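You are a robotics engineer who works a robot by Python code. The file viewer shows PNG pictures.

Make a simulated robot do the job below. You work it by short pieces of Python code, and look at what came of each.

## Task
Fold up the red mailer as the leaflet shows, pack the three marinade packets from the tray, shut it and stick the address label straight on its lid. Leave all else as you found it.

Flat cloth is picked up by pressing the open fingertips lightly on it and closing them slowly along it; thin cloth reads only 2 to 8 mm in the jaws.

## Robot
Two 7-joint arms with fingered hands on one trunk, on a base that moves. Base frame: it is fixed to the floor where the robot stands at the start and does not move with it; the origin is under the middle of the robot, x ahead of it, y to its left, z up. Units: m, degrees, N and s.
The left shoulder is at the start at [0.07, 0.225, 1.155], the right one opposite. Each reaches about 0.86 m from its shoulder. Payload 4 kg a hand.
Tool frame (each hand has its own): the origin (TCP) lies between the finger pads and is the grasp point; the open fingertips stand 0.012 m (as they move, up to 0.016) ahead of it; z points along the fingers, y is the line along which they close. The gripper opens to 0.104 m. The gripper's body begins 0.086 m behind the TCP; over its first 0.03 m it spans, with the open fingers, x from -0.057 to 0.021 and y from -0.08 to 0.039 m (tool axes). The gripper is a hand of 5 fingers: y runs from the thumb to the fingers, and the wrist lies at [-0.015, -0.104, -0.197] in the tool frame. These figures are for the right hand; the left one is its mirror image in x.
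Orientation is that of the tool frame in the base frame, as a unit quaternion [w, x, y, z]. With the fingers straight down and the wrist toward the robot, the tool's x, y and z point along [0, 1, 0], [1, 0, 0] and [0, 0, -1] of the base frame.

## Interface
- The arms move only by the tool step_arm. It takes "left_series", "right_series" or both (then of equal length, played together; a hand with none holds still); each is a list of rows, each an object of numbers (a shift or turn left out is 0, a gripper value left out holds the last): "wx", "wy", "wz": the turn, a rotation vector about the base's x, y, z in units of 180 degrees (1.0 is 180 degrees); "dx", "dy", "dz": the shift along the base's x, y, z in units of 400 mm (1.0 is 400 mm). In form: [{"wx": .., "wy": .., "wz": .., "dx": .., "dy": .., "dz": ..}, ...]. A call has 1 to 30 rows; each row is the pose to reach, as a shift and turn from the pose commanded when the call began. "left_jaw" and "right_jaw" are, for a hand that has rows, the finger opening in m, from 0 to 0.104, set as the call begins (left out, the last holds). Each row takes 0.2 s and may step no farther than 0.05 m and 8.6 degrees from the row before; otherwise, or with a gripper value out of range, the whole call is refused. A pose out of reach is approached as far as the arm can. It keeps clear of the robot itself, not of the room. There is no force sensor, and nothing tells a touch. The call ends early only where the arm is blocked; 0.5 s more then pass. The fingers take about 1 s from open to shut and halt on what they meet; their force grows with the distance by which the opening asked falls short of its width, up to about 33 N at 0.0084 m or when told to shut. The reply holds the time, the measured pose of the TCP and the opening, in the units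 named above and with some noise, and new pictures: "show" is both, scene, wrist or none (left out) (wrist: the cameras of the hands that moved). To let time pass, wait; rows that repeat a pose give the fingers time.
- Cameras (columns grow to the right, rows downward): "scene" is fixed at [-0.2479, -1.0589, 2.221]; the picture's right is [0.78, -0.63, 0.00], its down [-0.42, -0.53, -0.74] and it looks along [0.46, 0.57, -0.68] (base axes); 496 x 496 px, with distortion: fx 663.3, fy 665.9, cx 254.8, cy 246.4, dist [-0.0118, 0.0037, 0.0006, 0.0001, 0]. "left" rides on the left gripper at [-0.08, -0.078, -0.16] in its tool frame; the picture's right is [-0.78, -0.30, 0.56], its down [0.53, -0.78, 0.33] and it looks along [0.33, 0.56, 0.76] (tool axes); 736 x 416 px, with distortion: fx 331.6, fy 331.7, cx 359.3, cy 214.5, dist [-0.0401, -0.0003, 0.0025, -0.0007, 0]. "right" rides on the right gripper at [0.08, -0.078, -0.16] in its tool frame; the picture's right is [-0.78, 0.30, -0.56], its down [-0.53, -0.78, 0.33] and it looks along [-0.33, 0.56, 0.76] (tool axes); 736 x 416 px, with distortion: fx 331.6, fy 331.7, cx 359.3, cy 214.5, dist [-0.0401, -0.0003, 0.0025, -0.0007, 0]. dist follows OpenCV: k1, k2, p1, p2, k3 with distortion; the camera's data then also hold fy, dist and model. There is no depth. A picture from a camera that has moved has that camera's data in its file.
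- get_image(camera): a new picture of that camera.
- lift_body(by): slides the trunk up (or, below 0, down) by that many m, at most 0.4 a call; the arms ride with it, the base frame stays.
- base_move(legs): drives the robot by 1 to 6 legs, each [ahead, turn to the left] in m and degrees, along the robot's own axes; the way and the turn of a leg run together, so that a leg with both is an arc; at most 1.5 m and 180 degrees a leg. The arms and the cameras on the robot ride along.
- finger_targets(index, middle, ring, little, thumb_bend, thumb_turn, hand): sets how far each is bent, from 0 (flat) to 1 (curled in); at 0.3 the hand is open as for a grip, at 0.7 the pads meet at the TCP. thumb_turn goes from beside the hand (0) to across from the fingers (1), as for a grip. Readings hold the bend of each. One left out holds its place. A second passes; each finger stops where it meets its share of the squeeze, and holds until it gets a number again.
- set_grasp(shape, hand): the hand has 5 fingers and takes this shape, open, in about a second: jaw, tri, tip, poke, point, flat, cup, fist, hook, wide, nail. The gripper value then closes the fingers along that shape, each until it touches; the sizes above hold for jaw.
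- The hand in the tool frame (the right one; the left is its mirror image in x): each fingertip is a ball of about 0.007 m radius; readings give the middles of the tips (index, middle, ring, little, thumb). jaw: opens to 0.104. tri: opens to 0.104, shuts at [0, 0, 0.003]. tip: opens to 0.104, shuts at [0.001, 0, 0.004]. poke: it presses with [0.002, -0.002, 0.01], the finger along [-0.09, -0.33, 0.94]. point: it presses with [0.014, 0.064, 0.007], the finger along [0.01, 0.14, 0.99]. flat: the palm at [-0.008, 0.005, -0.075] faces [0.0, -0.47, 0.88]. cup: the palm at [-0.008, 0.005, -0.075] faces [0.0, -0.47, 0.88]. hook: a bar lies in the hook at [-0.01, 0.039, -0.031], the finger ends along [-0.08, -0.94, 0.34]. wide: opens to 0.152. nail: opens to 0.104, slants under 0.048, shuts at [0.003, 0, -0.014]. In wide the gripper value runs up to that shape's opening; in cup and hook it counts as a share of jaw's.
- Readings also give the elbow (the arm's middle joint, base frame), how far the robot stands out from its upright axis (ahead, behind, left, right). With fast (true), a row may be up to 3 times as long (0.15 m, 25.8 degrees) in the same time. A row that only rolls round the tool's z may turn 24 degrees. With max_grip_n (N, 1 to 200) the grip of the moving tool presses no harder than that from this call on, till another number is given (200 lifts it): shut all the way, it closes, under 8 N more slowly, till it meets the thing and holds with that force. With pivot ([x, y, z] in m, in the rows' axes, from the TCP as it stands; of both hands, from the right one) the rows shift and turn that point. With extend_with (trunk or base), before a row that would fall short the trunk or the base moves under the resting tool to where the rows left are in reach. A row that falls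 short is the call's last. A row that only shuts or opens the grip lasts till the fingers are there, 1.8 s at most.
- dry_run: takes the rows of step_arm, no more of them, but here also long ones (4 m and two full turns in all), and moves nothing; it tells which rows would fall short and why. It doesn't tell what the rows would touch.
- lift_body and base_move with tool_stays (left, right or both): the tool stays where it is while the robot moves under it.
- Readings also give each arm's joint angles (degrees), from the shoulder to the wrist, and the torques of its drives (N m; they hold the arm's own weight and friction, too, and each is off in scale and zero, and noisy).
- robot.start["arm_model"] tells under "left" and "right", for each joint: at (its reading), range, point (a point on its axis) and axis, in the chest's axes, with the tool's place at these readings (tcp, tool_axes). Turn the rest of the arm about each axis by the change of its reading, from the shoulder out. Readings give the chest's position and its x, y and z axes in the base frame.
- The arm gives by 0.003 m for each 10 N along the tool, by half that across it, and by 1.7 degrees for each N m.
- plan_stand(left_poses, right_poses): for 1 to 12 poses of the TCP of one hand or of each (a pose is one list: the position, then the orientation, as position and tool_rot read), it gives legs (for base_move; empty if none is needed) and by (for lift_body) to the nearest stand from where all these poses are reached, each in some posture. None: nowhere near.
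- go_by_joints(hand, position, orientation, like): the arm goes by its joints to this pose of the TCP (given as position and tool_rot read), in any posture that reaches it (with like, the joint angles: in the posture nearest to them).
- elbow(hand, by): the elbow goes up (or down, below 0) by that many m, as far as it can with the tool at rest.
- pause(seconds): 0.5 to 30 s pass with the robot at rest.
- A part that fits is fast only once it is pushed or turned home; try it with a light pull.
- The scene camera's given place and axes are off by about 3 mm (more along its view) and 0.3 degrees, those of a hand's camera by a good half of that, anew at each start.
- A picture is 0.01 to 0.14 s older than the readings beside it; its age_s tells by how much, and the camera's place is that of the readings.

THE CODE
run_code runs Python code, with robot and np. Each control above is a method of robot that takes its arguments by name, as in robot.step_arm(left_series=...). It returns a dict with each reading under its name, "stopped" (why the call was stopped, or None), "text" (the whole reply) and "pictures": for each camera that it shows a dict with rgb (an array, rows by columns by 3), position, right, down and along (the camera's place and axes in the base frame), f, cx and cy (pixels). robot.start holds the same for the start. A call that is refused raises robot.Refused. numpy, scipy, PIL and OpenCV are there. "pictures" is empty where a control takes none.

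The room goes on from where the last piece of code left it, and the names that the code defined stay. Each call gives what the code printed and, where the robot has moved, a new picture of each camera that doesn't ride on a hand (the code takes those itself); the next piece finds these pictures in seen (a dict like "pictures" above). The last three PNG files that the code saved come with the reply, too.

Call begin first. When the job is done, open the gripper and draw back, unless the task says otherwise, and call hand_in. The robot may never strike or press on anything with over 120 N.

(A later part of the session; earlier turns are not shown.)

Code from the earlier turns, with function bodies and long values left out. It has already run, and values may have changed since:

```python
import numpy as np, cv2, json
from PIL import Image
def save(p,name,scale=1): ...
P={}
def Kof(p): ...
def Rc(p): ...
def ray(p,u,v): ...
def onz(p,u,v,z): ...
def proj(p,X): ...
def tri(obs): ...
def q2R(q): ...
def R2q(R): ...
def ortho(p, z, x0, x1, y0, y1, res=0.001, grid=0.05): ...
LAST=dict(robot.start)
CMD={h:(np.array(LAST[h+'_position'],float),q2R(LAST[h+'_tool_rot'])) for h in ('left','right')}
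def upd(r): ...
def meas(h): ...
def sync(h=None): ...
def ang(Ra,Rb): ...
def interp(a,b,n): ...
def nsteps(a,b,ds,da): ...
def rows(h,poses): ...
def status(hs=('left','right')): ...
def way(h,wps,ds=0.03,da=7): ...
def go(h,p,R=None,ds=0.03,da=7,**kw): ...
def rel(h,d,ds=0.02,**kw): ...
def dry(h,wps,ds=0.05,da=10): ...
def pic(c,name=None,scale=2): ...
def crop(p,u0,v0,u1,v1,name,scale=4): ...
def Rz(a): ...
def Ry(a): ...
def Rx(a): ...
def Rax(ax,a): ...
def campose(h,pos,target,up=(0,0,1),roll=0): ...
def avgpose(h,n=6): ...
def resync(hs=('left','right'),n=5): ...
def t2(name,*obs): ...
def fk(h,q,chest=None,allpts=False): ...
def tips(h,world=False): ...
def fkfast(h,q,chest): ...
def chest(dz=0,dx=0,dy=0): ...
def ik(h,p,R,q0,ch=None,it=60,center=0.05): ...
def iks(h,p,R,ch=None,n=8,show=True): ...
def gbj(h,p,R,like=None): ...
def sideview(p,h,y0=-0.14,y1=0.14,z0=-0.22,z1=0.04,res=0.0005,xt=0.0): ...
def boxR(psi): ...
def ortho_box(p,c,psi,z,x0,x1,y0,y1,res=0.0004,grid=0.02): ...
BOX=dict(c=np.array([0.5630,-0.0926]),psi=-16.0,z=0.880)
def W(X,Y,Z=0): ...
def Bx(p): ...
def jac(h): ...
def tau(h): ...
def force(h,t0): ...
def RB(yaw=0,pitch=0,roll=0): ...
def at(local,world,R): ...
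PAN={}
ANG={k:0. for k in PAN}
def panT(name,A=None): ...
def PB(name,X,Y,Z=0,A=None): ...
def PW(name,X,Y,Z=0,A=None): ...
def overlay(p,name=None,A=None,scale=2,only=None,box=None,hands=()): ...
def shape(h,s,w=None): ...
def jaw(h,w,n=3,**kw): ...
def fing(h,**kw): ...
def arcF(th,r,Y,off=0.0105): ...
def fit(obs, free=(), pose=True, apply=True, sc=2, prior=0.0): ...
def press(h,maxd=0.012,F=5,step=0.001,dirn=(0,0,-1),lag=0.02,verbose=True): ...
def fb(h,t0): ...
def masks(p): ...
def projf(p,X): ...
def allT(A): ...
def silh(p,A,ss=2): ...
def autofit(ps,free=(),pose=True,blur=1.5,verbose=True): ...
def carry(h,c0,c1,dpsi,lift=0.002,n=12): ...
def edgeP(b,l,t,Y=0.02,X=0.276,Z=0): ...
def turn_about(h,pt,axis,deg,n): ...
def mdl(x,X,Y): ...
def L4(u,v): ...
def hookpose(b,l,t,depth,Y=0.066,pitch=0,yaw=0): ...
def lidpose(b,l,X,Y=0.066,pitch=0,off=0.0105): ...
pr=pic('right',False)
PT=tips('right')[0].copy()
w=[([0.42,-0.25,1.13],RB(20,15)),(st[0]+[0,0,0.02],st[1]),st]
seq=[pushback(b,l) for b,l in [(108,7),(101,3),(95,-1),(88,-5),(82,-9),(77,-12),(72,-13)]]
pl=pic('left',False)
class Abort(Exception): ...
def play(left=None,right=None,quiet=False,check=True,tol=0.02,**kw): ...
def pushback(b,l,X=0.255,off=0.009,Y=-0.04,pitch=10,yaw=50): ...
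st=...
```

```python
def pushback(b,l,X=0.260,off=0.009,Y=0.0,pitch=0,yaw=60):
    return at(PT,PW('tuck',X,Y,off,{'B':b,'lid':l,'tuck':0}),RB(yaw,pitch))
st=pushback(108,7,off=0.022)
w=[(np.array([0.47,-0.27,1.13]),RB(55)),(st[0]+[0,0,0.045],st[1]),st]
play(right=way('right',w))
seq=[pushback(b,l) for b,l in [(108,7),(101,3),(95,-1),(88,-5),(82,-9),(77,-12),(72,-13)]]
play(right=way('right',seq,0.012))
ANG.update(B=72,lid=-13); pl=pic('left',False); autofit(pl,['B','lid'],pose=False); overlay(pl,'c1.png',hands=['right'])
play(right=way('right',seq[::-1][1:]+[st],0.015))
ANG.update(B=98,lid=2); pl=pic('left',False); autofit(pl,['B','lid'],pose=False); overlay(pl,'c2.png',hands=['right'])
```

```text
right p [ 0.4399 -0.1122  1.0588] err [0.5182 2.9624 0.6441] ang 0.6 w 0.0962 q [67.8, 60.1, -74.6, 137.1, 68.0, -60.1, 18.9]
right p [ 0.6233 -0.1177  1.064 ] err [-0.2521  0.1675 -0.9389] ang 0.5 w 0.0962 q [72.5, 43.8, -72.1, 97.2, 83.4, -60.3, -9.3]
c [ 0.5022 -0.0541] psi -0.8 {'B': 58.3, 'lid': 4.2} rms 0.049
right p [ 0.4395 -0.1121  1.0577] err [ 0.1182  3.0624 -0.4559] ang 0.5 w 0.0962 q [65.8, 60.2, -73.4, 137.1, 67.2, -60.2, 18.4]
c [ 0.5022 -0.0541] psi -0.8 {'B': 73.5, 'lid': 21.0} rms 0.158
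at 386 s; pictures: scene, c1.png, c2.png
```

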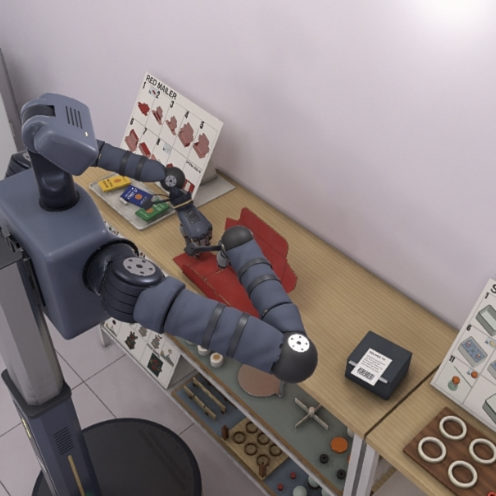

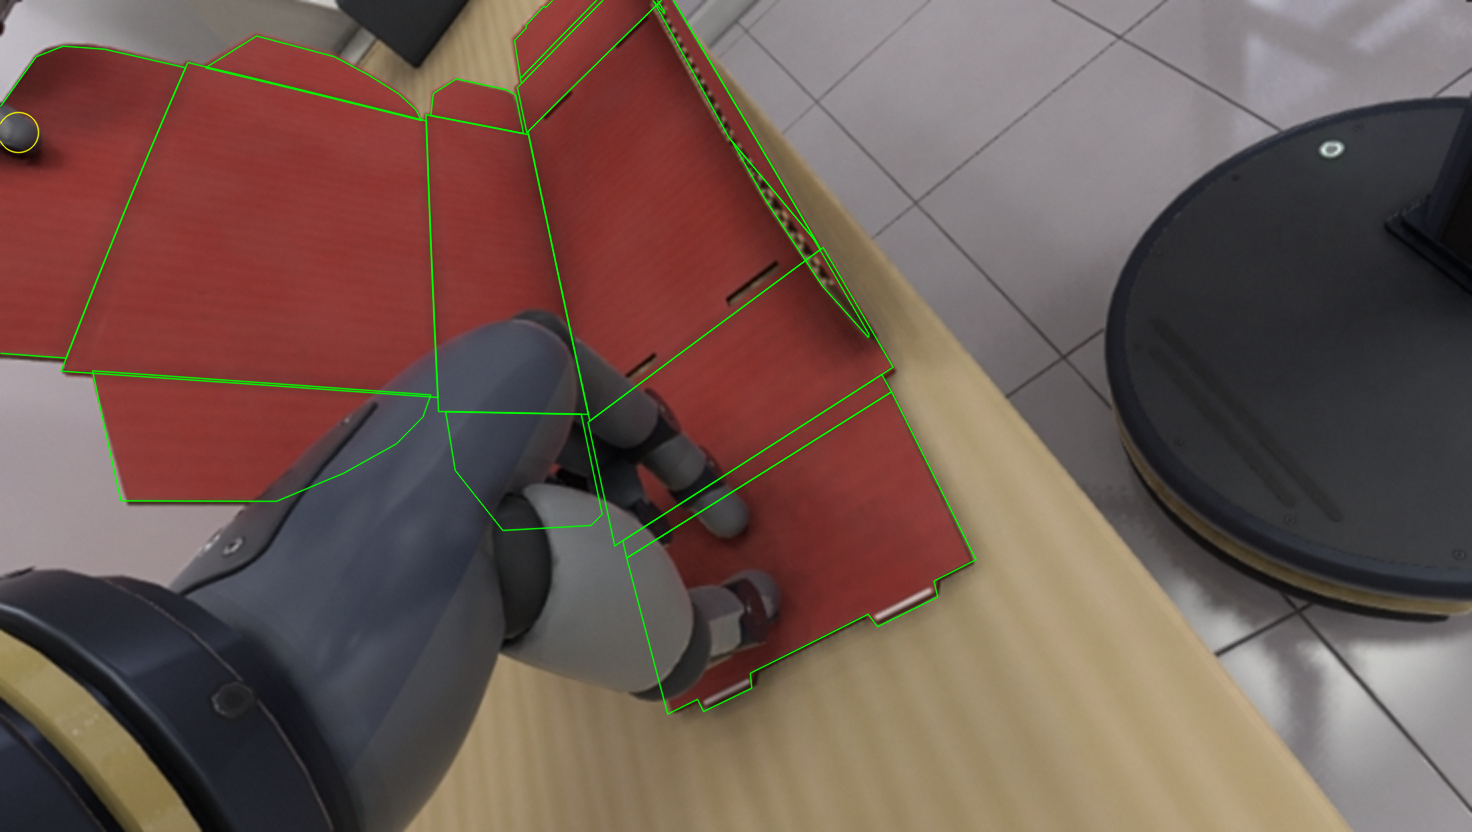

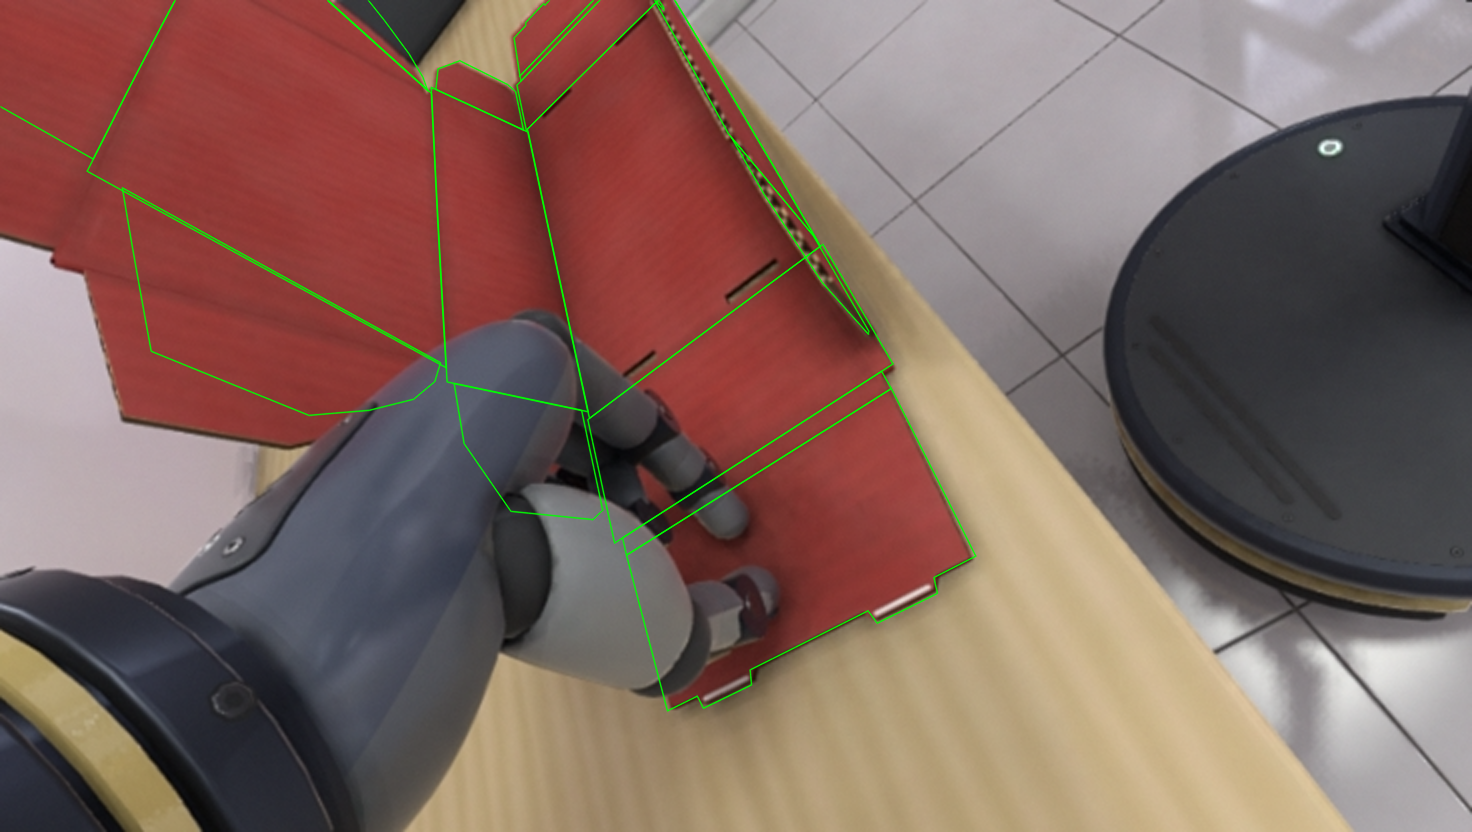

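```python
ANG.update(B=73,lid=6); autofit(pl,['B','lid'],pose=False)
def pullfwd(b,l,X=0.258,off=0.0105,Y=0.02,pitch=0,yaw=60):
    return at(PT,PW('tuck',X,Y,-off,{'B':b,'lid':l,'tuck':0}),RB(yaw,pitch))
def lid_forward(bmax,b0,l0,dl=12):
    st=pullfwd(b0,l0,off=0.028); c=CMD['right']
    top=max(c[0][2],st[0][2]+0.05)
    play(right=way('right',[(np.array([c[0][0],c[0][1],top]),c[1]),(np.array([st[0][0],st[0][1],top]),st[1]),st]),quiet=True)
    seq=[pullfwd(b,l0+min(dl,(b-b0)*0.45),X=0.258-0.01*(b-b0)/(bmax-b0)) for b in np.linspace(b0,bmax,8)]
    play(right=way('right',seq,0.012),quiet=True)
    ANG.update(B=bmax,lid=l0+dl); pl=pic('left',False); autofit(pl,['B','lid'],pose=False); overlay(pl,'c1.png',hands=['right'])
    play(right=way('right',seq[::-1][1:]+[st,(st[0]+[0,0,0.05],st[1])],0.015),quiet=True)
    ANG.update(B=bmax-25,lid=l0); pl=pic('left',False); autofit(pl,['B','lid'],pose=False); autofit(pl,['B','lid'],pose=False); overlay(pl,'c2.png',hands=['right'])
lid_forward(116,ANG['B'],ANG['lid'])
```

```text
c [ 0.5022 -0.0541] psi -0.8 {'B': 72.1, 'lid': 6.1} rms 0.054
c [ 0.5022 -0.0541] psi -0.8 {'B': 117.2, 'lid': 14.0} rms 0.060
c [ 0.5022 -0.0541] psi -0.8 {'B': 71.4, 'lid': 16.6} rms 0.094
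c [ 0.5022 -0.0541] psi -0.8 {'B': 73.5, 'lid': 7.1} rms 0.054
at 399 s; pictures: scene, c1.png, c2.png
```

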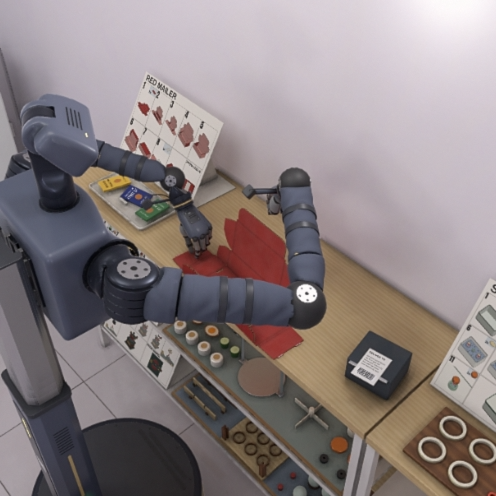

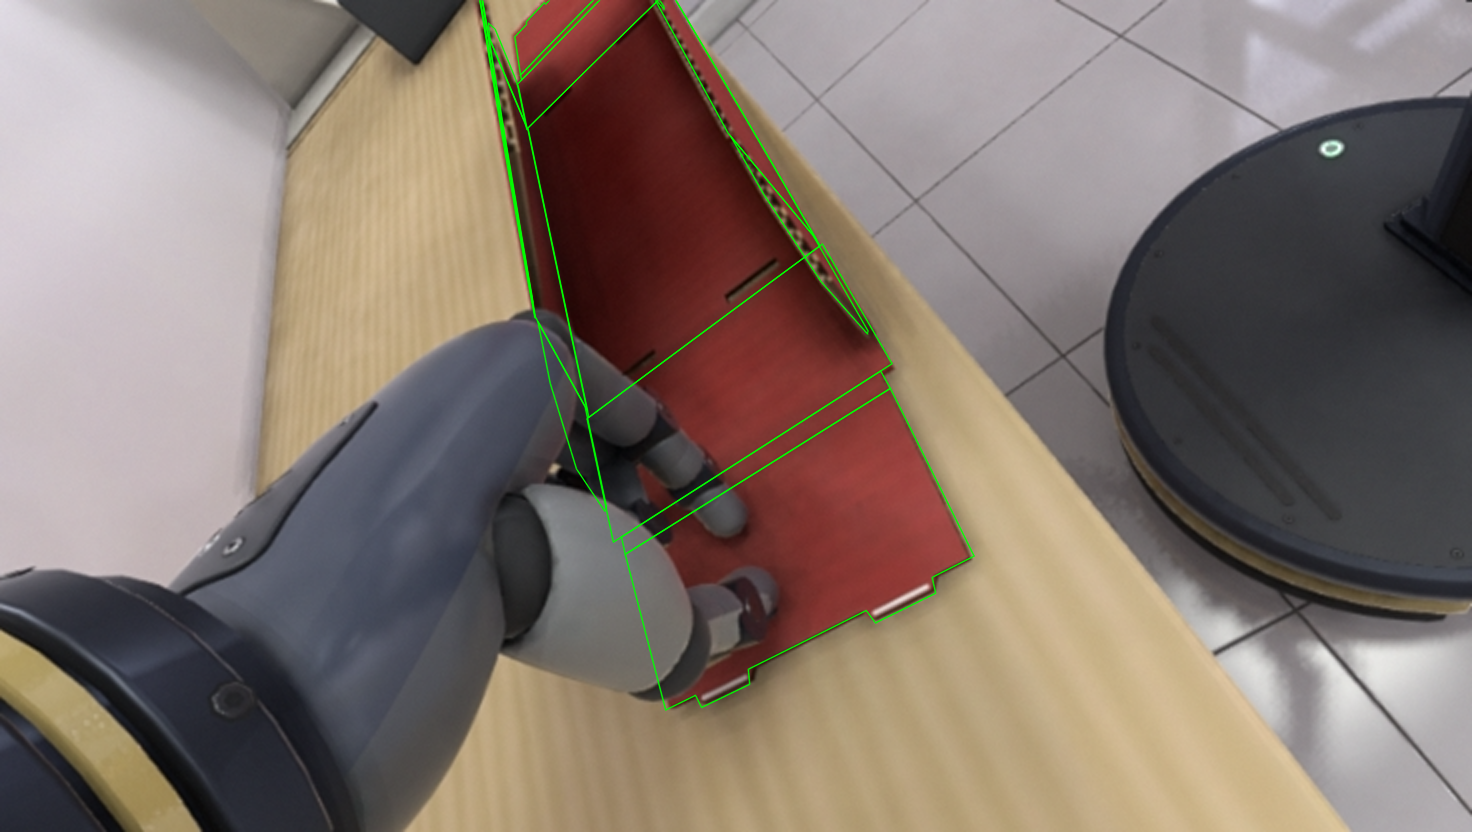

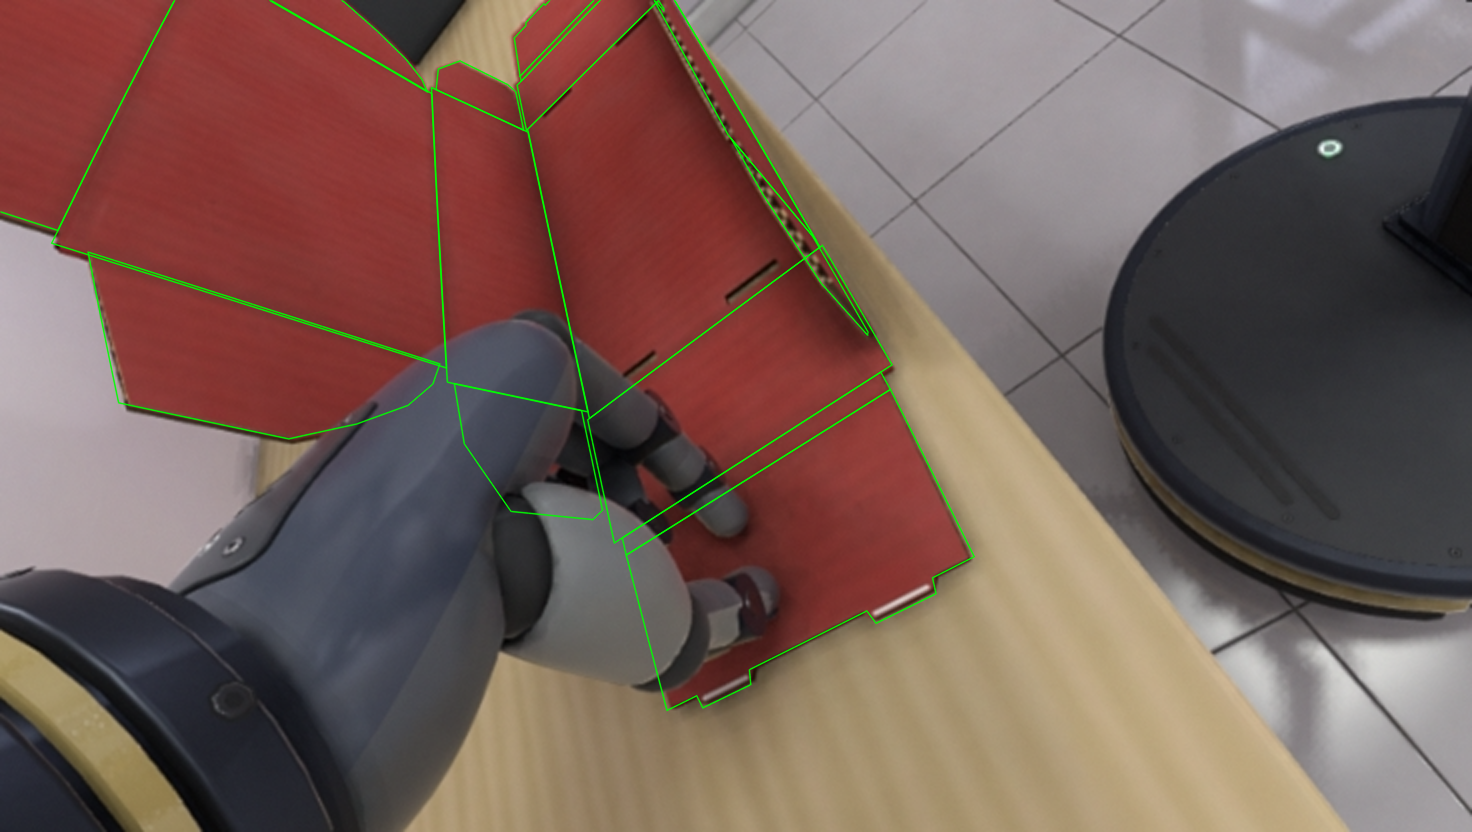

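```python
lid_forward(130,ANG['B'],ANG['lid'],dl=9)
```

```text
c [ 0.5022 -0.0541] psi -0.8 {'B': 127.0, 'lid': 14.7} rms 0.053
c [ 0.5022 -0.0541] psi -0.8 {'B': 89.7, 'lid': 15.1} rms 0.059
c [ 0.5022 -0.0541] psi -0.8 {'B': 93.1, 'lid': 8.9} rms 0.054
at 410 s; pictures: scene, c1.png, c2.png
```

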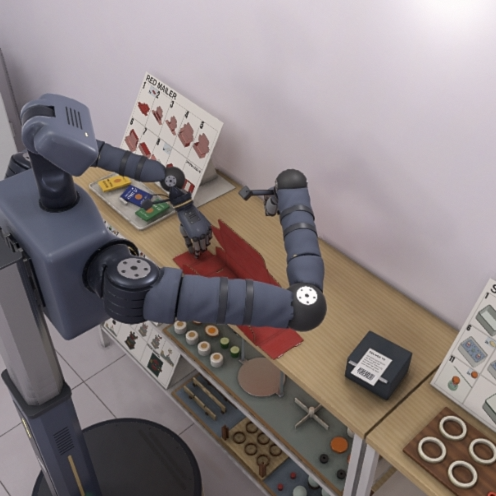

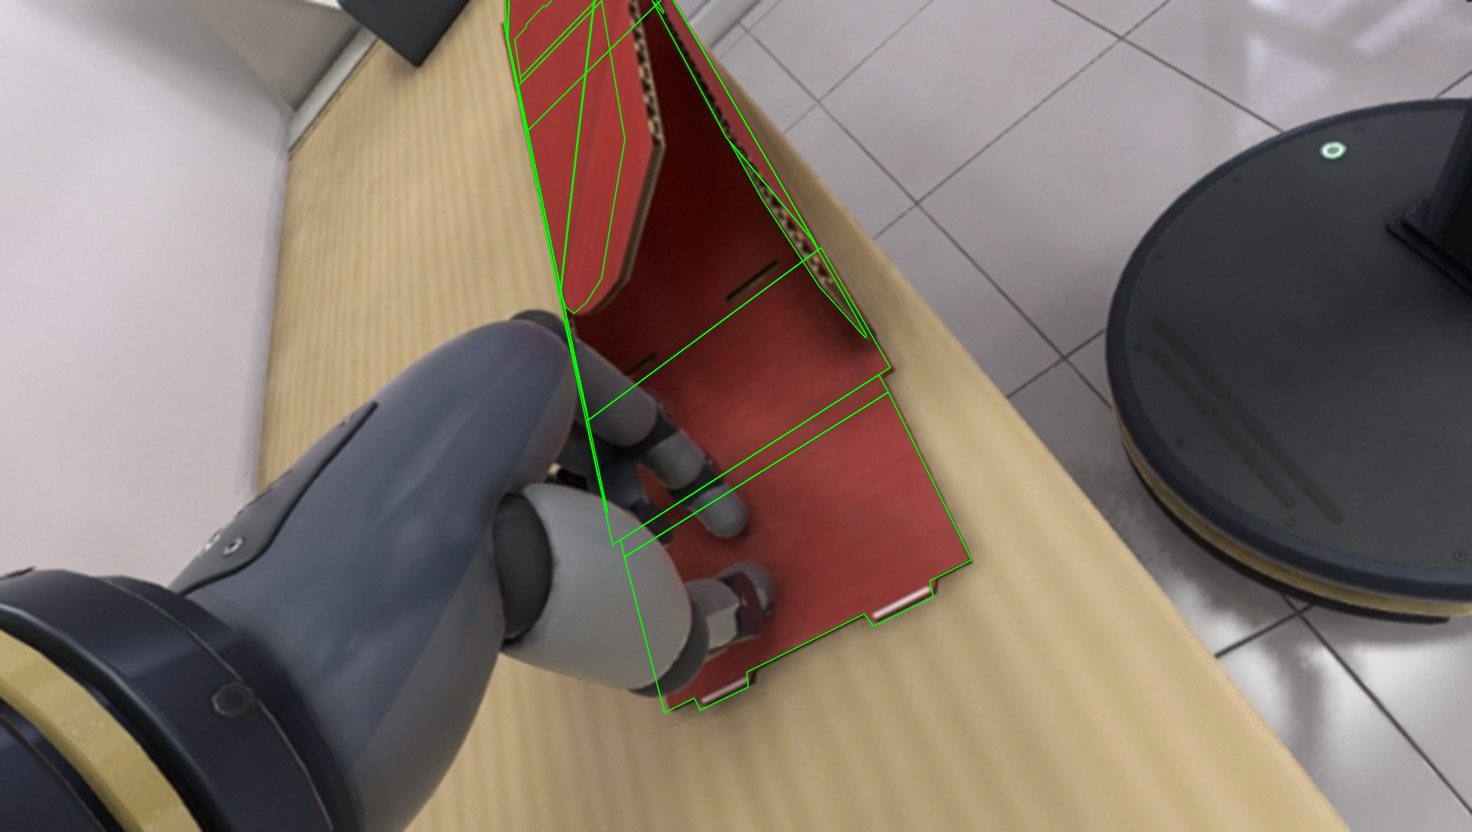

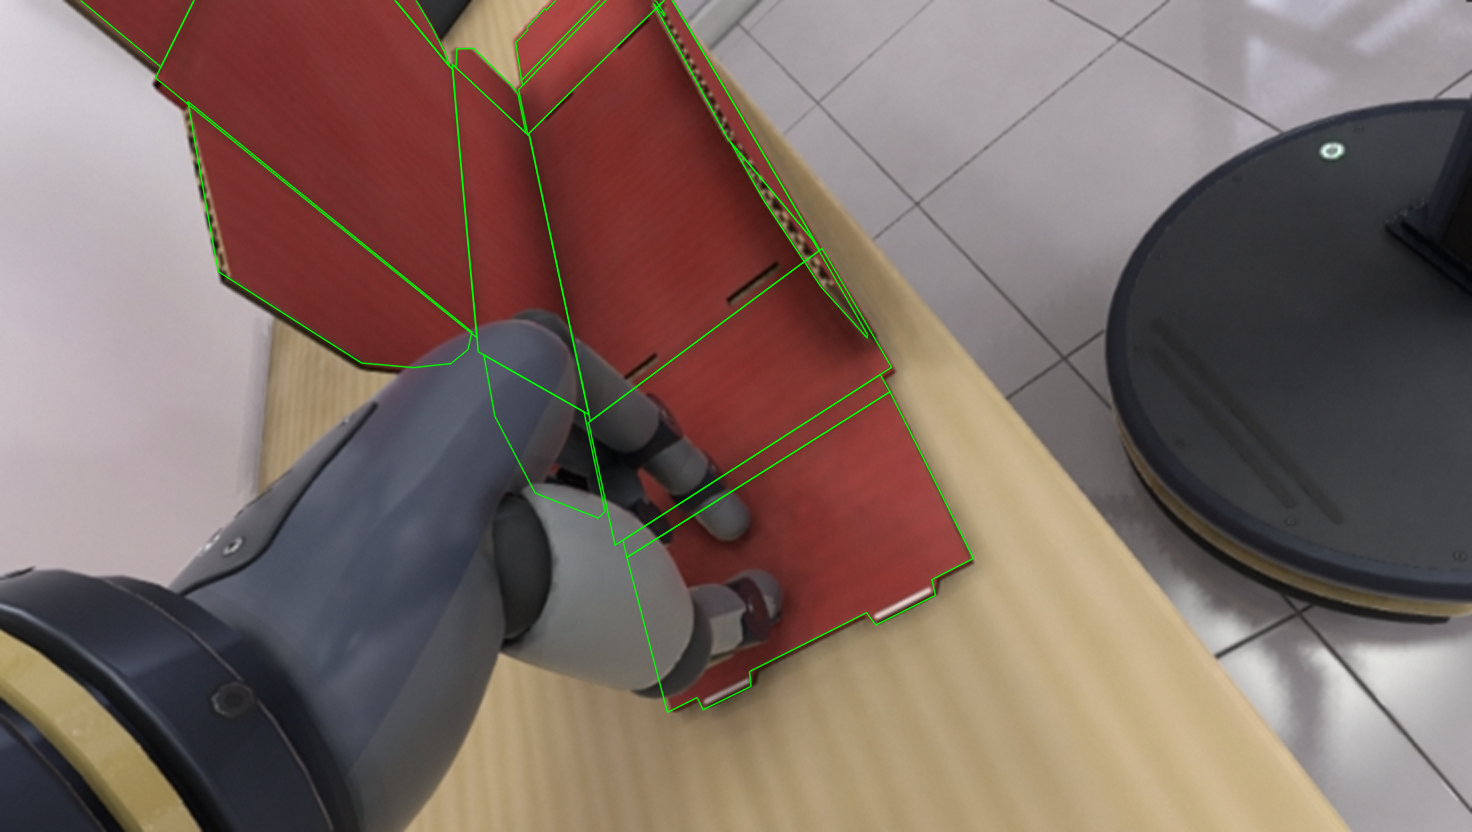

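```python
MCP=np.array([[0.008,0.0315,-0.0825],[-0.010,0.033,-0.080],[-0.028,0.030,-0.083],[-0.045,0.022,-0.088]])
def hand_spheres(h,T=None,bend=None,shp=None):
    T=np.array(tips(h) if T is None else T,float).copy(); bend=bend or LAST[h+'_bend']; shp=shp or LAST[h+'_shape']
    if h=='left': T[:,0]*=-1
    S=[]
    def cap(n,a,b,ra,rb=None,k=None):
        a=np.array(a,float);b=np.array(b,float); rb=ra if rb is None else rb; k=k or max(2,int(np.linalg.norm(b-a)/(0.7*min(ra,rb)))+1)
        for f in np.linspace(0,1,k): S.append((n,a+(b-a)*f,ra+(rb-ra)*f))
    for i,n in enumerate(['index','middle','ring','little']):
        t=T[i]; m=MCP[i]; reach=np.linalg.norm((t-m)[1:])
        base=np.degrees(np.arctan2(t[1]-m[1],t[2]-m[2]))
        phi=base-np.interp(reach,[0.045,0.055,0.069,0.08,0.087,0.092],[92,85,66,38,17,0])
        d=np.array([0,np.sin(np.radians(phi)),np.cos(np.radians(phi))]); dip=t-0.018*d
        v=(dip-m)[1:]; Ld=np.linalg.norm(v); l1,l2=0.0485,0.0264
        a=np.arccos(np.clip((l1*l1+Ld*Ld-l2*l2)/(2*l1*Ld),-1,1)); b0=np.arctan2(v[0],v[1])+a
        pip=np.array([(m[0]+t[0])/2,m[1]+l1*np.sin(b0),m[2]+l1*np.cos(b0)])
        cap(n+'_p',m,pip,0.010,0.0085); cap(n+'_m',pip,dip,0.008); cap(n+'_d',dip,t+0.002*d,0.0075,0.007)
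    t=T[4]; tb=np.array([0.004,-0.026,-0.1015]); turn=bend[5]
    if turn>0.85:
        mc=np.array([0.002,-0.040,-0.054])
        if t[1]<-0.07: mc=np.array([0.003,-0.052,-0.06])
    else:
        v=t-tb; mc=tb+0.049*v/np.linalg.norm(v)+np.array([0.012,-0.008,0.002])*(1 if np.linalg.norm(v)<0.097 else 0.3)
    v=t-mc; Ld=np.linalg.norm(v); u=v/Ld; nrm=np.array([0,-u[2],u[1]]) if turn>0.85 else np.array([0.5,-0.4,0.75]); nrm=nrm-u*(nrm@u); nrm/=np.linalg.norm(nrm)
    a=np.arccos(np.clip((0.034**2+Ld*Ld-0.0225**2)/(2*0.034*Ld),-1,1)); ip=mc+0.034*(u*np.cos(a)+nrm*np.sin(a))
    cap('thumb_p',tb,(tb+mc)/2,0.016,0.019); cap('thumb_p',(tb+mc)/2,mc,0.019,0.012); cap('thumb_m',mc,ip,0.0095,0.0085); cap('thumb_d',ip,t+0.002*(t-ip)/np.linalg.norm(t-ip),0.008)
    for x in (0.004,-0.018,-0.040): cap('palm',[x,0.022,-0.088],[x*0.7-0.005,-0.045,-0.125],0.015,0.022)
    cap('wrist',[-0.015,-0.058,-0.140],[-0.015,-0.104,-0.197],0.036,0.043)
    cap('cam',[0.08,-0.078,-0.162],[0.086,-0.088,-0.176],0.022); cap('cam',[0.08,-0.085,-0.175],[0.01,-0.09,-0.175],0.01)
    N=np.array([s[0] for s in S]); Pp=np.array([s[1] for s in S]); r=np.array([s[2] for s in S])
    if h=='left': Pp[:,0]*=-1
    return N,Pp,r
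def polydist(Q,poly):
    # Q: n x 3 in panel coords (z normal), slab z in [-0.0025,0]
    A=np.array(poly); B=np.roll(A,-1,0); E=B-A; q=Q[:,None,:2]-A[None]
    f=np.clip((q*E).sum(2)/(E*E).sum(1),0,1); d=np.linalg.norm(q-f[...,None]*E,axis=2).min(1)
    y=Q[:,1:2]; cond=((A[:,1]>y)!=(B[:,1]>y))&(Q[:,0:1]<E[:,0]*(y-A[:,1])/np.where(E[:,1]==0,1e-12,E[:,1])+A[:,0])
    d[cond.sum(1)%2==1]=0
    return np.hypot(d,np.maximum(np.abs(Q[:,2]+0.00125)-0.00125,0))
OBST={'printer':(np.array([0.612,-0.482,0.922]),Rz(12),np.array([0.068,0.068,0.045])),'leaflet':(np.array([0.70,0.555,1.02]),Rz(2),np.array([0.10,0.225,0.16]))}
def clearance(HS,pose,A=None,skip=(),lim=0.006,other=None):
    N,Pl,r=HS; X=Pl@pose[1].T+pose[0]; Xb=(X-[*BOX['c'],BOX['z']])@Rz(BOX['psi']); T=allT(A); out={}
    def add(k,d):
        for n in set(N[d<lim]):
            if (n,k) in skip or ('*',k) in skip or (n,'*') in skip: continue
            out[(str(n),k)]=round(float(d[N==n].min())*1000,1)
    for k in PAN: R,t=T[k]; add(k,polydist((Xb-t)@R,PAN[k][3])-r)
    on=X[:,0]+r>0.438-0.0684*(X[:,1]+0.02); add('table',np.where(on,X[:,2]-0.879-r,1))
    add('wall',0.858-0.0684*(X[:,1]+0.02)-X[:,0]-r)
    for k,(c,R,hs) in OBST.items(): add(k,np.linalg.norm(np.maximum(np.abs((X-c)@R)-hs,0),axis=1)-r)
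    if other is not None:
        (N2,P2,r2),po=other; X2=P2@po[1].T+po[0]; add('otherhand',(np.linalg.norm(X[:,None]-X2[None],axis=2)-r2[None]).min(1)-r)
    return out
def draw_hand(p,im,HS,pose,scale=2):
    N,Pl,r=HS; X=Pl@pose[1].T+pose[0]; uv=(projf(p,X)+0.5)*scale-0.5; d=(X-p['position'])@p['along']
    for (u,v),dd,rr in zip(uv,d,r):
        if dd>0.03: cv2.circle(im,(int(u),int(v)),int(rr/dd*p['f']*scale),(0,255,255),1,cv2.LINE_AA)
    return im
HR=hand_spheres('right'); HL=hand_spheres('left')
def earpose(loc,name,a,R,r=0.038,Z=0.028,off=0.0105):
    sx=1 if name[1]=='B' else -1; sy=1 if name[2]=='L' else -1
    return at(loc,PW(name,sx*(0.057+Z),sy*(0.110+r),-off,{name:a}),R)
for R in (RB(0,0,15),RB(20,0,15),RB(30,10,10)):
    print('R',R[:,2])
    for a in (-15,0,30,60,90,115,135):
        print(a,clearance(HR,earpose(PT,'eBR',a,R),{'eBR':max(a,0)},skip=[('index_d','eBR')]))
ps=pic('scene',False); im=overlay(ps,None,scale=4); draw_hand(ps,im,HR,meas('right'),4); draw_hand(ps,im,HL,meas('left'),4); Image.fromarray(im[500:1500,500:1700]).save('c1.png')
```

```text
R [ 0.0038  0.2588 -0.9659]
-15 {('thumb_d', 'eBR'): 4.0}
0 {('index_m', 'eBR'): -2.2}
30 {('index_m', 'eBR'): 0.2}
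60 {('index_m', 'eBR'): 2.5}
90 {('index_m', 'eBR'): 4.1, ('thumb_d', 'eFR'): 3.9, ('thumb_m', 'eFR'): 3.4}
115 {('thumb_d', 'F'): 4.2, ('thumb_m', 'F'): 4.1, ('index_m', 'eBR'): 4.7, ('middle_m', 'eFR'): 5.0, ('thumb_d', 'eFR'): 2.4, ('thumb_m', 'eFR'): 1.9, ('middle_d', 'eFR'): 5.5}
135 {('thumb_d', 'F'): 2.3, ('thumb_m', 'F'): 1.6, ('index_m', 'eBR'): 4.5, ('thumb_d', 'eFR'): 4.1, ('thumb_m', 'eFR'): 3.2}
R [-0.0849  0.2445 -0.9659]
-15 {('thumb_d', 'eBR'): 5.8}
0 {('index_m', 'eBR'): -0.5}
30 {('index_m', 'eBR'): 2.0}
60 {('index_m', 'eBR'): 4.0}
90 {('index_m', 'eBR'): 4.9}
115 {('index_m', 'eBR'): 4.7}
135 {('index_m', 'eBR'): 3.9}
R [ 0.0647  0.235  -0.9698]
-15 {('thumb_d', 'eBR'): 4.9}
0 {('index_m', 'eBR'): -3.0}
30 {('index_m', 'eBR'): 0.1}
60 {('index_m', 'eBR'): 3.1}
90 {('index_m', 'eBR'): 5.3}
115 {('thumb_m', 'eFR'): 4.5}
135 {('index_m', 'eBR'): 5.9, ('thumb_m', 'eFR'): 1.9, ('thumb_p', 'eFR'): 5.9}
at 410 s; pictures: c1.png
```

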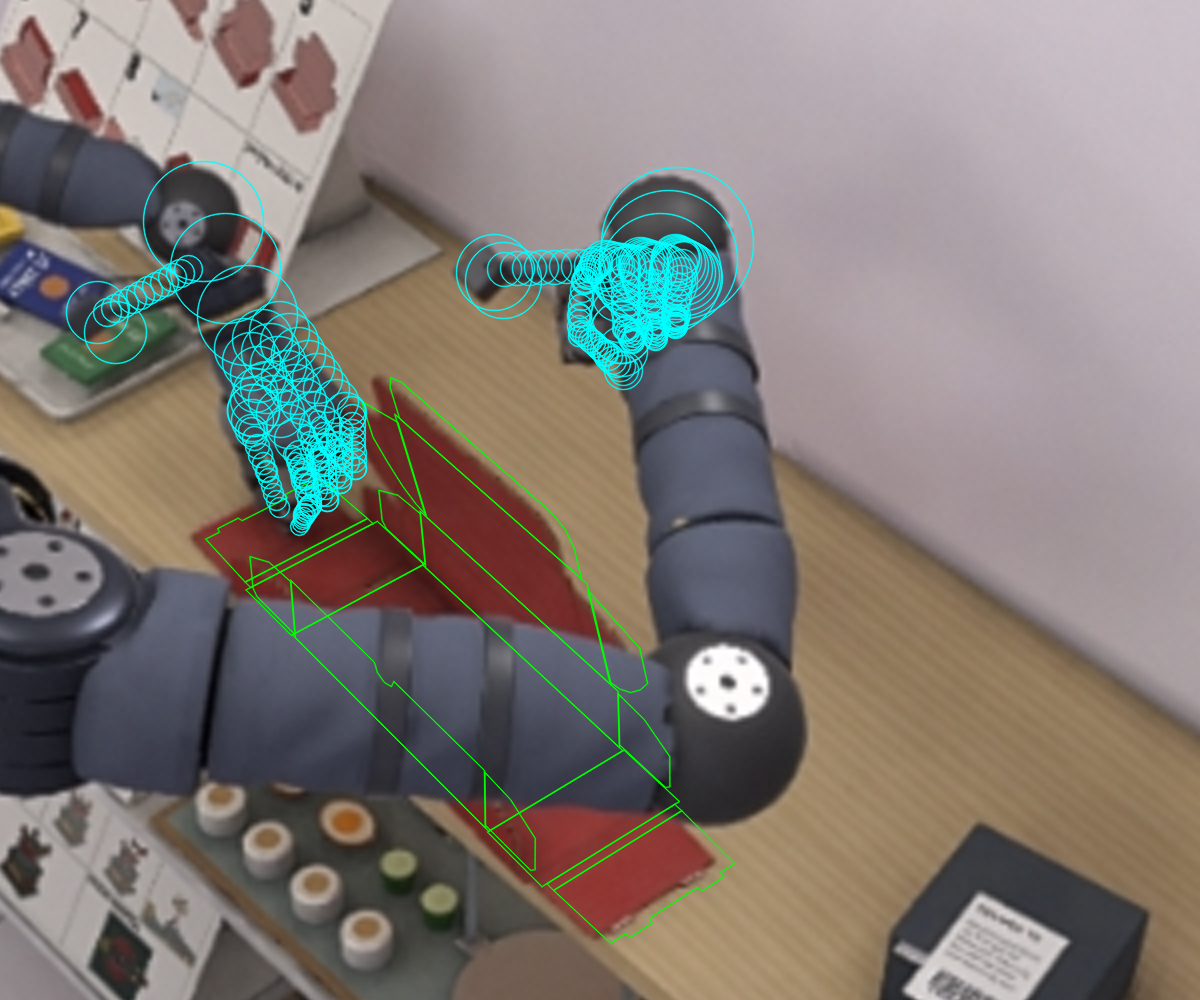

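```python
def checkpath(h,seq,A=None,skip=(),lim=0.002,other=True):
    HS=hand_spheres(h); o='left' if h=='right' else 'right'; oth=(hand_spheres(o),meas(o)) if other else None; worst={}
    for i,ps_ in enumerate(seq):
        for k,v in clearance(HS,ps_,A[i] if isinstance(A,list) else A,skip,lim,oth).items():
            if k not in worst or v<worst[k][0]: worst[k]=(v,i)
    return worst
def safe(h,wps,ds=0.025,skip=(),lim=0.001,**kw):
    w=checkpath(h,way(h,wps,0.006,3),skip=skip,lim=lim)
    if w: raise Abort('collision '+str(w))
    return play(**{h:way(h,wps,ds)},**kw)
def up(pose,dz): return (pose[0]+[0,0,dz],pose[1])
def shift(pose,d): return (pose[0]+Rz(BOX['psi'])@np.array(d,float),pose[1])
Re=RB(20,0,15)
s0=earpose(PT,'eBR',-15,Re,Z=0.031)
c=CMD['right']
safe('right',[(np.array([0.60,-0.30,1.13]),RB(40,0,5)),shift(s0,[0,-0.04,0.08]),shift(s0,[0,-0.02,0.01]),s0])
seq=[earpose(PT,'eBR',a,Re,Z=0.031) for a in range(0,131,10)]
play(right=seq)
pr=pic('right',False); overlay(pr,'c1.png',{'eBR':130},hands=['right'])
seq=[earpose(PT,'eBR',a,Re,Z=0.031) for a in range(120,49,-10)]
play(right=seq)
pr=pic('right',False); overlay(pr,'c2.png',{'eBR':85},hands=['right'])
overlay(pic('left',False),'c3.png',{'eBR':85},scale=4,box=(190,0,390,150))
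```

```text
right p [ 0.5219 -0.2312  0.91  ] err [2.2033 1.3886 0.6309] ang 0.4 w 0.096 q [49.4, 69.4, -79.8, 113.7, 53.3, -32.0, 41.5]
right p [ 0.4658 -0.1806  0.9065] err [1.1103 0.8052 0.1849] ang 0.5 w 0.0 q [40.1, 67.8, -76.4, 125.1, 32.8, -39.2, 59.5]
right p [ 0.478  -0.2298  0.9056] err [ 0.5508  0.6497 -1.4534] ang 0.4 w 0.0958 q [42.5, 73.7, -77.7, 120.6, 43.6, -31.0, 49.0]
at 420 s; pictures: scene, c1.png, c2.png, c3.png
```

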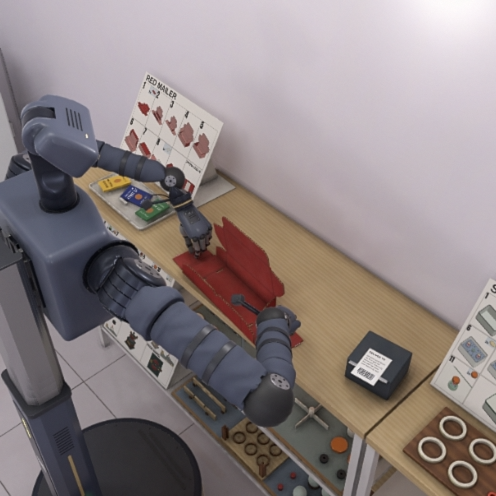

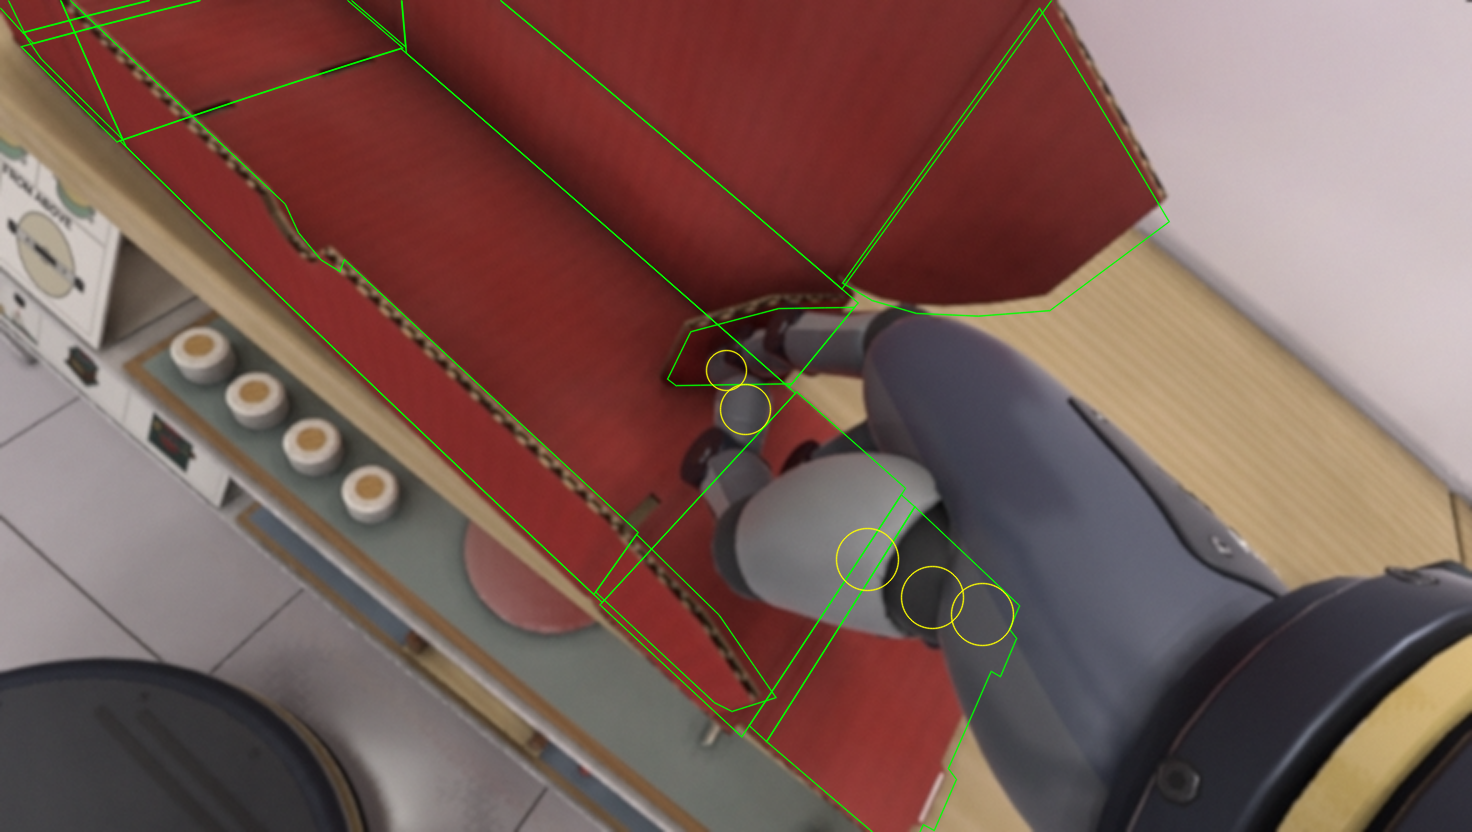

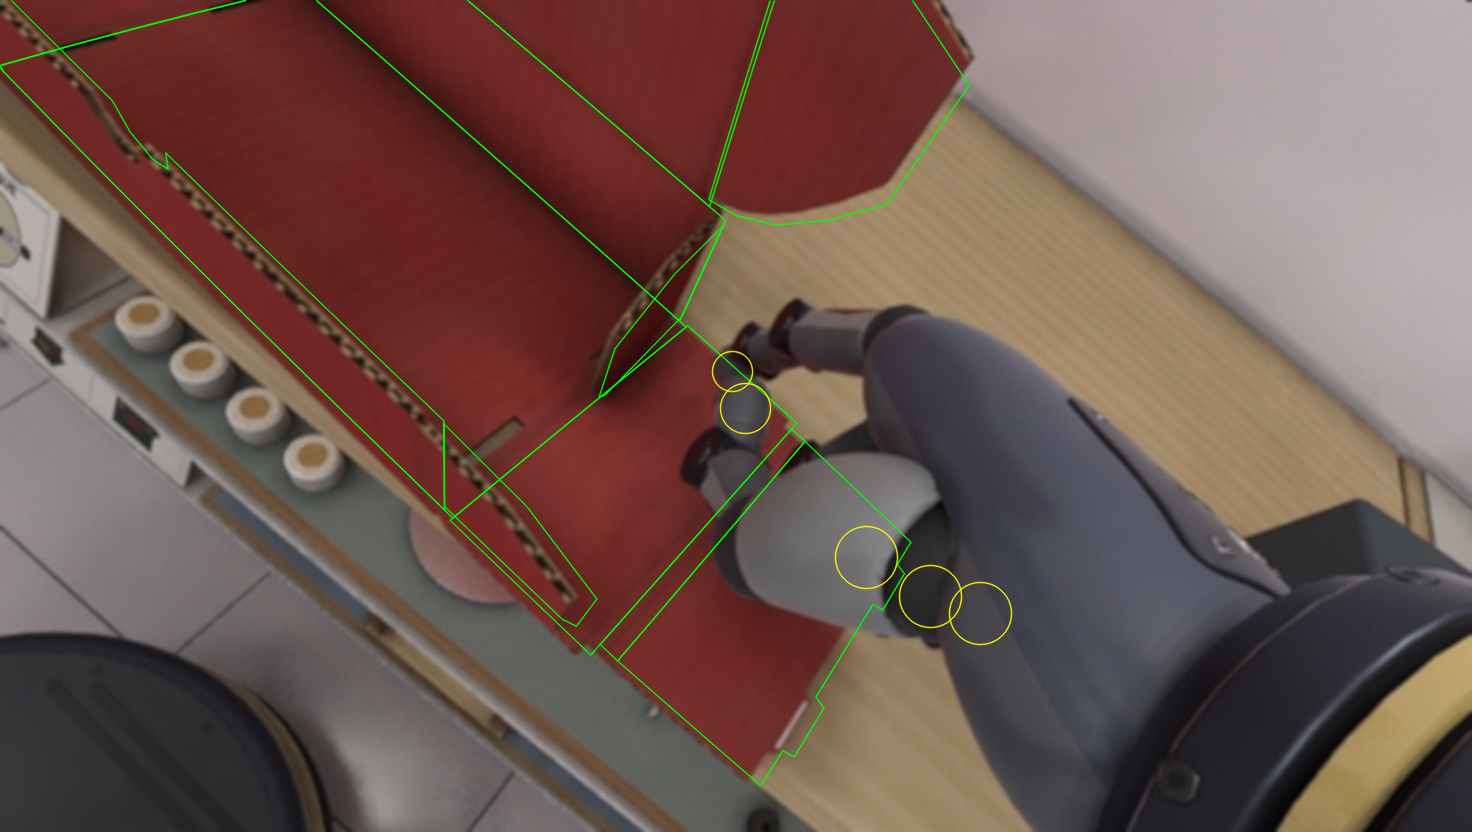

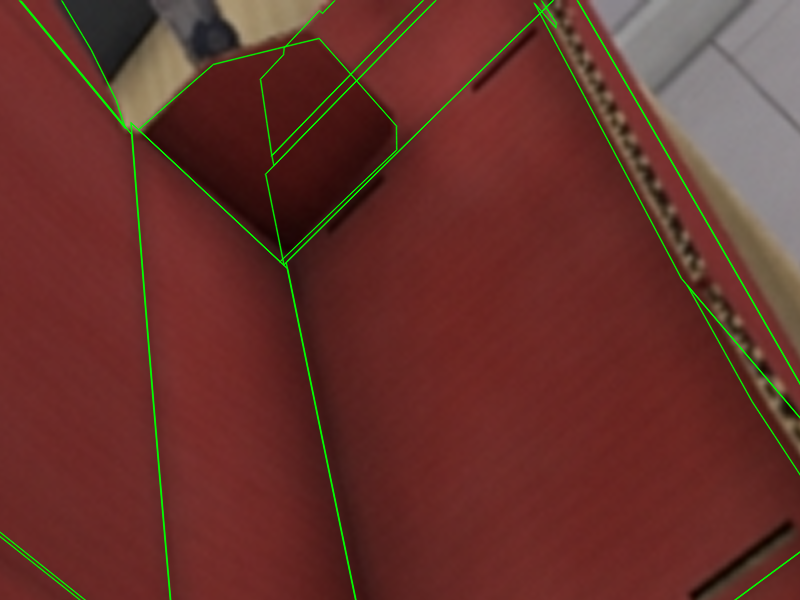

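```python
ANG['eBR']=87
pl=P['left']; 
res={}
keep=dict(BOX)
for z in (0.8805,0.8815,0.8825,0.8835,0.8845):
    BOX.update(keep); BOX['z']=z; print(z); autofit(pl); BOX.update(keep); BOX['z']=z; autofit(pr); BOX.update(keep); BOX['z']=z; autofit([pl,pr])
BOX.update(keep)
```

```text
0.8805
c [ 0.5088 -0.0534] psi 0.9 {} rms 0.108
c [ 0.4997 -0.0512] psi -0.6 {} rms 0.088
c [ 0.5006 -0.051 ] psi -1.1 {} rms 0.105
0.8815
c [ 0.5088 -0.0531] psi 0.9 {} rms 0.103
c [ 0.4995 -0.051 ] psi -0.7 {} rms 0.085
c [ 0.5003 -0.0509] psi -1.2 {} rms 0.102
0.8825
c [ 0.5082 -0.0529] psi 0.9 {} rms 0.101
c [ 0.4993 -0.0509] psi -0.7 {} rms 0.083
c [ 0.5002 -0.0507] psi -1.2 {} rms 0.098
0.8835
c [ 0.5066 -0.0528] psi 0.6 {} rms 0.100
c [ 0.499 -0.051] psi -0.7 {} rms 0.080
c [ 0.4999 -0.0507] psi -1.2 {} rms 0.095
0.8845
c [ 0.505  -0.0527] psi 0.2 {} rms 0.100
c [ 0.4988 -0.0511] psi -0.8 {} rms 0.079
c [ 0.4995 -0.051 ] psi -1.2 {} rms 0.093
at 420 s; pictures: none, as the robot has not moved
```

```python
BOX.update(c=np.array([0.500,-0.051]),psi=-0.9,z=0.8825)
HR=hand_spheres('right'); PT=tips('right')[0].copy()
def score(HS,poses,As,skip,lim=0.012,other=None):
    m=lim*1000;who=None
    for ps_,A in zip(poses,As):
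        for k,v in clearance(HS,ps_,A,skip,lim,other).items():
            if v<m: m=v;who=k
    return m,who
out=[]
angs=(0,45,90,130)
for yaw in (-20,0,20,45,70,90):
    for pitch in (-20,0,15):
        for roll in (-15,0,15):
            R=RB(yaw,pitch,roll)
            m,who=score(HR,[earpose(PT,'eFR',a,R,Z=0.034) for a in angs],[{'eFR':a} for a in angs],[('index_d','eFR'),('index_m','eFR')])
            out.append((m,yaw,pitch,roll,who))
out.sort(key=lambda t:-t[0])
for o in out[:10]:
    R=RB(*o[1:4]); s=ik('right',*earpose(PT,'eFR',0,R),LAST['right_joint angles']); print(o,np.round(s[0]),round(s[4]))
```

```text
(12.0, 70, 15, 0, None) [  8.  79. -47. 112. 126. -29. -83.] 32
(12.0, 70, 15, 15, None) [  9.  69. -39. 101. 123. -52. -73.] 41
(12.0, 90, 0, -15, None) [ 41.  79. -74. 119.  96. -34. -71.] 25
(12.0, 90, 15, -15, None) [   4.   74.  -37.  109.  123.  -39. -102.] 35
(11.5, 90, -20, -15, ('little_p', 'wingR')) [ 50.  72. -76. 128.  65. -58. -39.] 16
(10.2, 70, 0, 0, ('palm', 'wingR')) [ 40.  80. -73. 120.  92. -35. -43.] 24
(9.4, 45, -20, 0, ('thumb_d', 'eFR')) [ 47.  73. -74. 132.  58. -63.  18.] 12
(9.2, 20, -20, 15, ('thumb_d', 'eFR')) [ 39.  78. -71. 133.  60. -54.  46.] 11
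(8.9, 0, -20, 0, ('thumb_d', 'eFR')) [ 44.  65. -77. 141.  40. -82.  77.] 3
(8.9, 0, -20, 15, ('thumb_d', 'eFR')) [ 33.  75. -68. 139.  43. -61.  77.] 5
at 420 s; pictures: none, as the robot has not moved
```

```python
def fold_ear(h,loc,name,Re,amax,Z,approach,aback=55):
    s0=earpose(loc,name,-18,Re,Z=Z)
    safe(h,approach(s0)+[s0],quiet=True)
    play(**{h:[earpose(loc,name,a,Re,Z=Z) for a in np.linspace(0,amax,14)]},quiet=True)
    p=pic(h,False); overlay(p,'c1.png',{name:amax},hands=[h])
    play(**{h:[earpose(loc,name,a,Re,Z=Z) for a in np.linspace(amax,aback,8)[1:]]})
    ANG[name]=amax-43
    p=pic(h,False); overlay(p,'c2.png',hands=[h]); return p
Re=RB(70,15,8)
c=CMD['right']
pr=fold_ear('right',PT,'eFR',Re,130,0.034,lambda s0:[shift(c,[0,-0.03,0.05]),shift(s0,[0,-0.04,0.06]),shift(s0,[0,-0.01,0.02])])
```

```text
right p [ 0.4558 -0.2513  0.8999] err [-0.1716  0.8381  0.7816] ang 0.6 w 0.0 q [49.3, 74.9, -85.2, 103.7, 136.4, -35.7, -82.0]
at 431 s; pictures: scene, c1.png, c2.png
```

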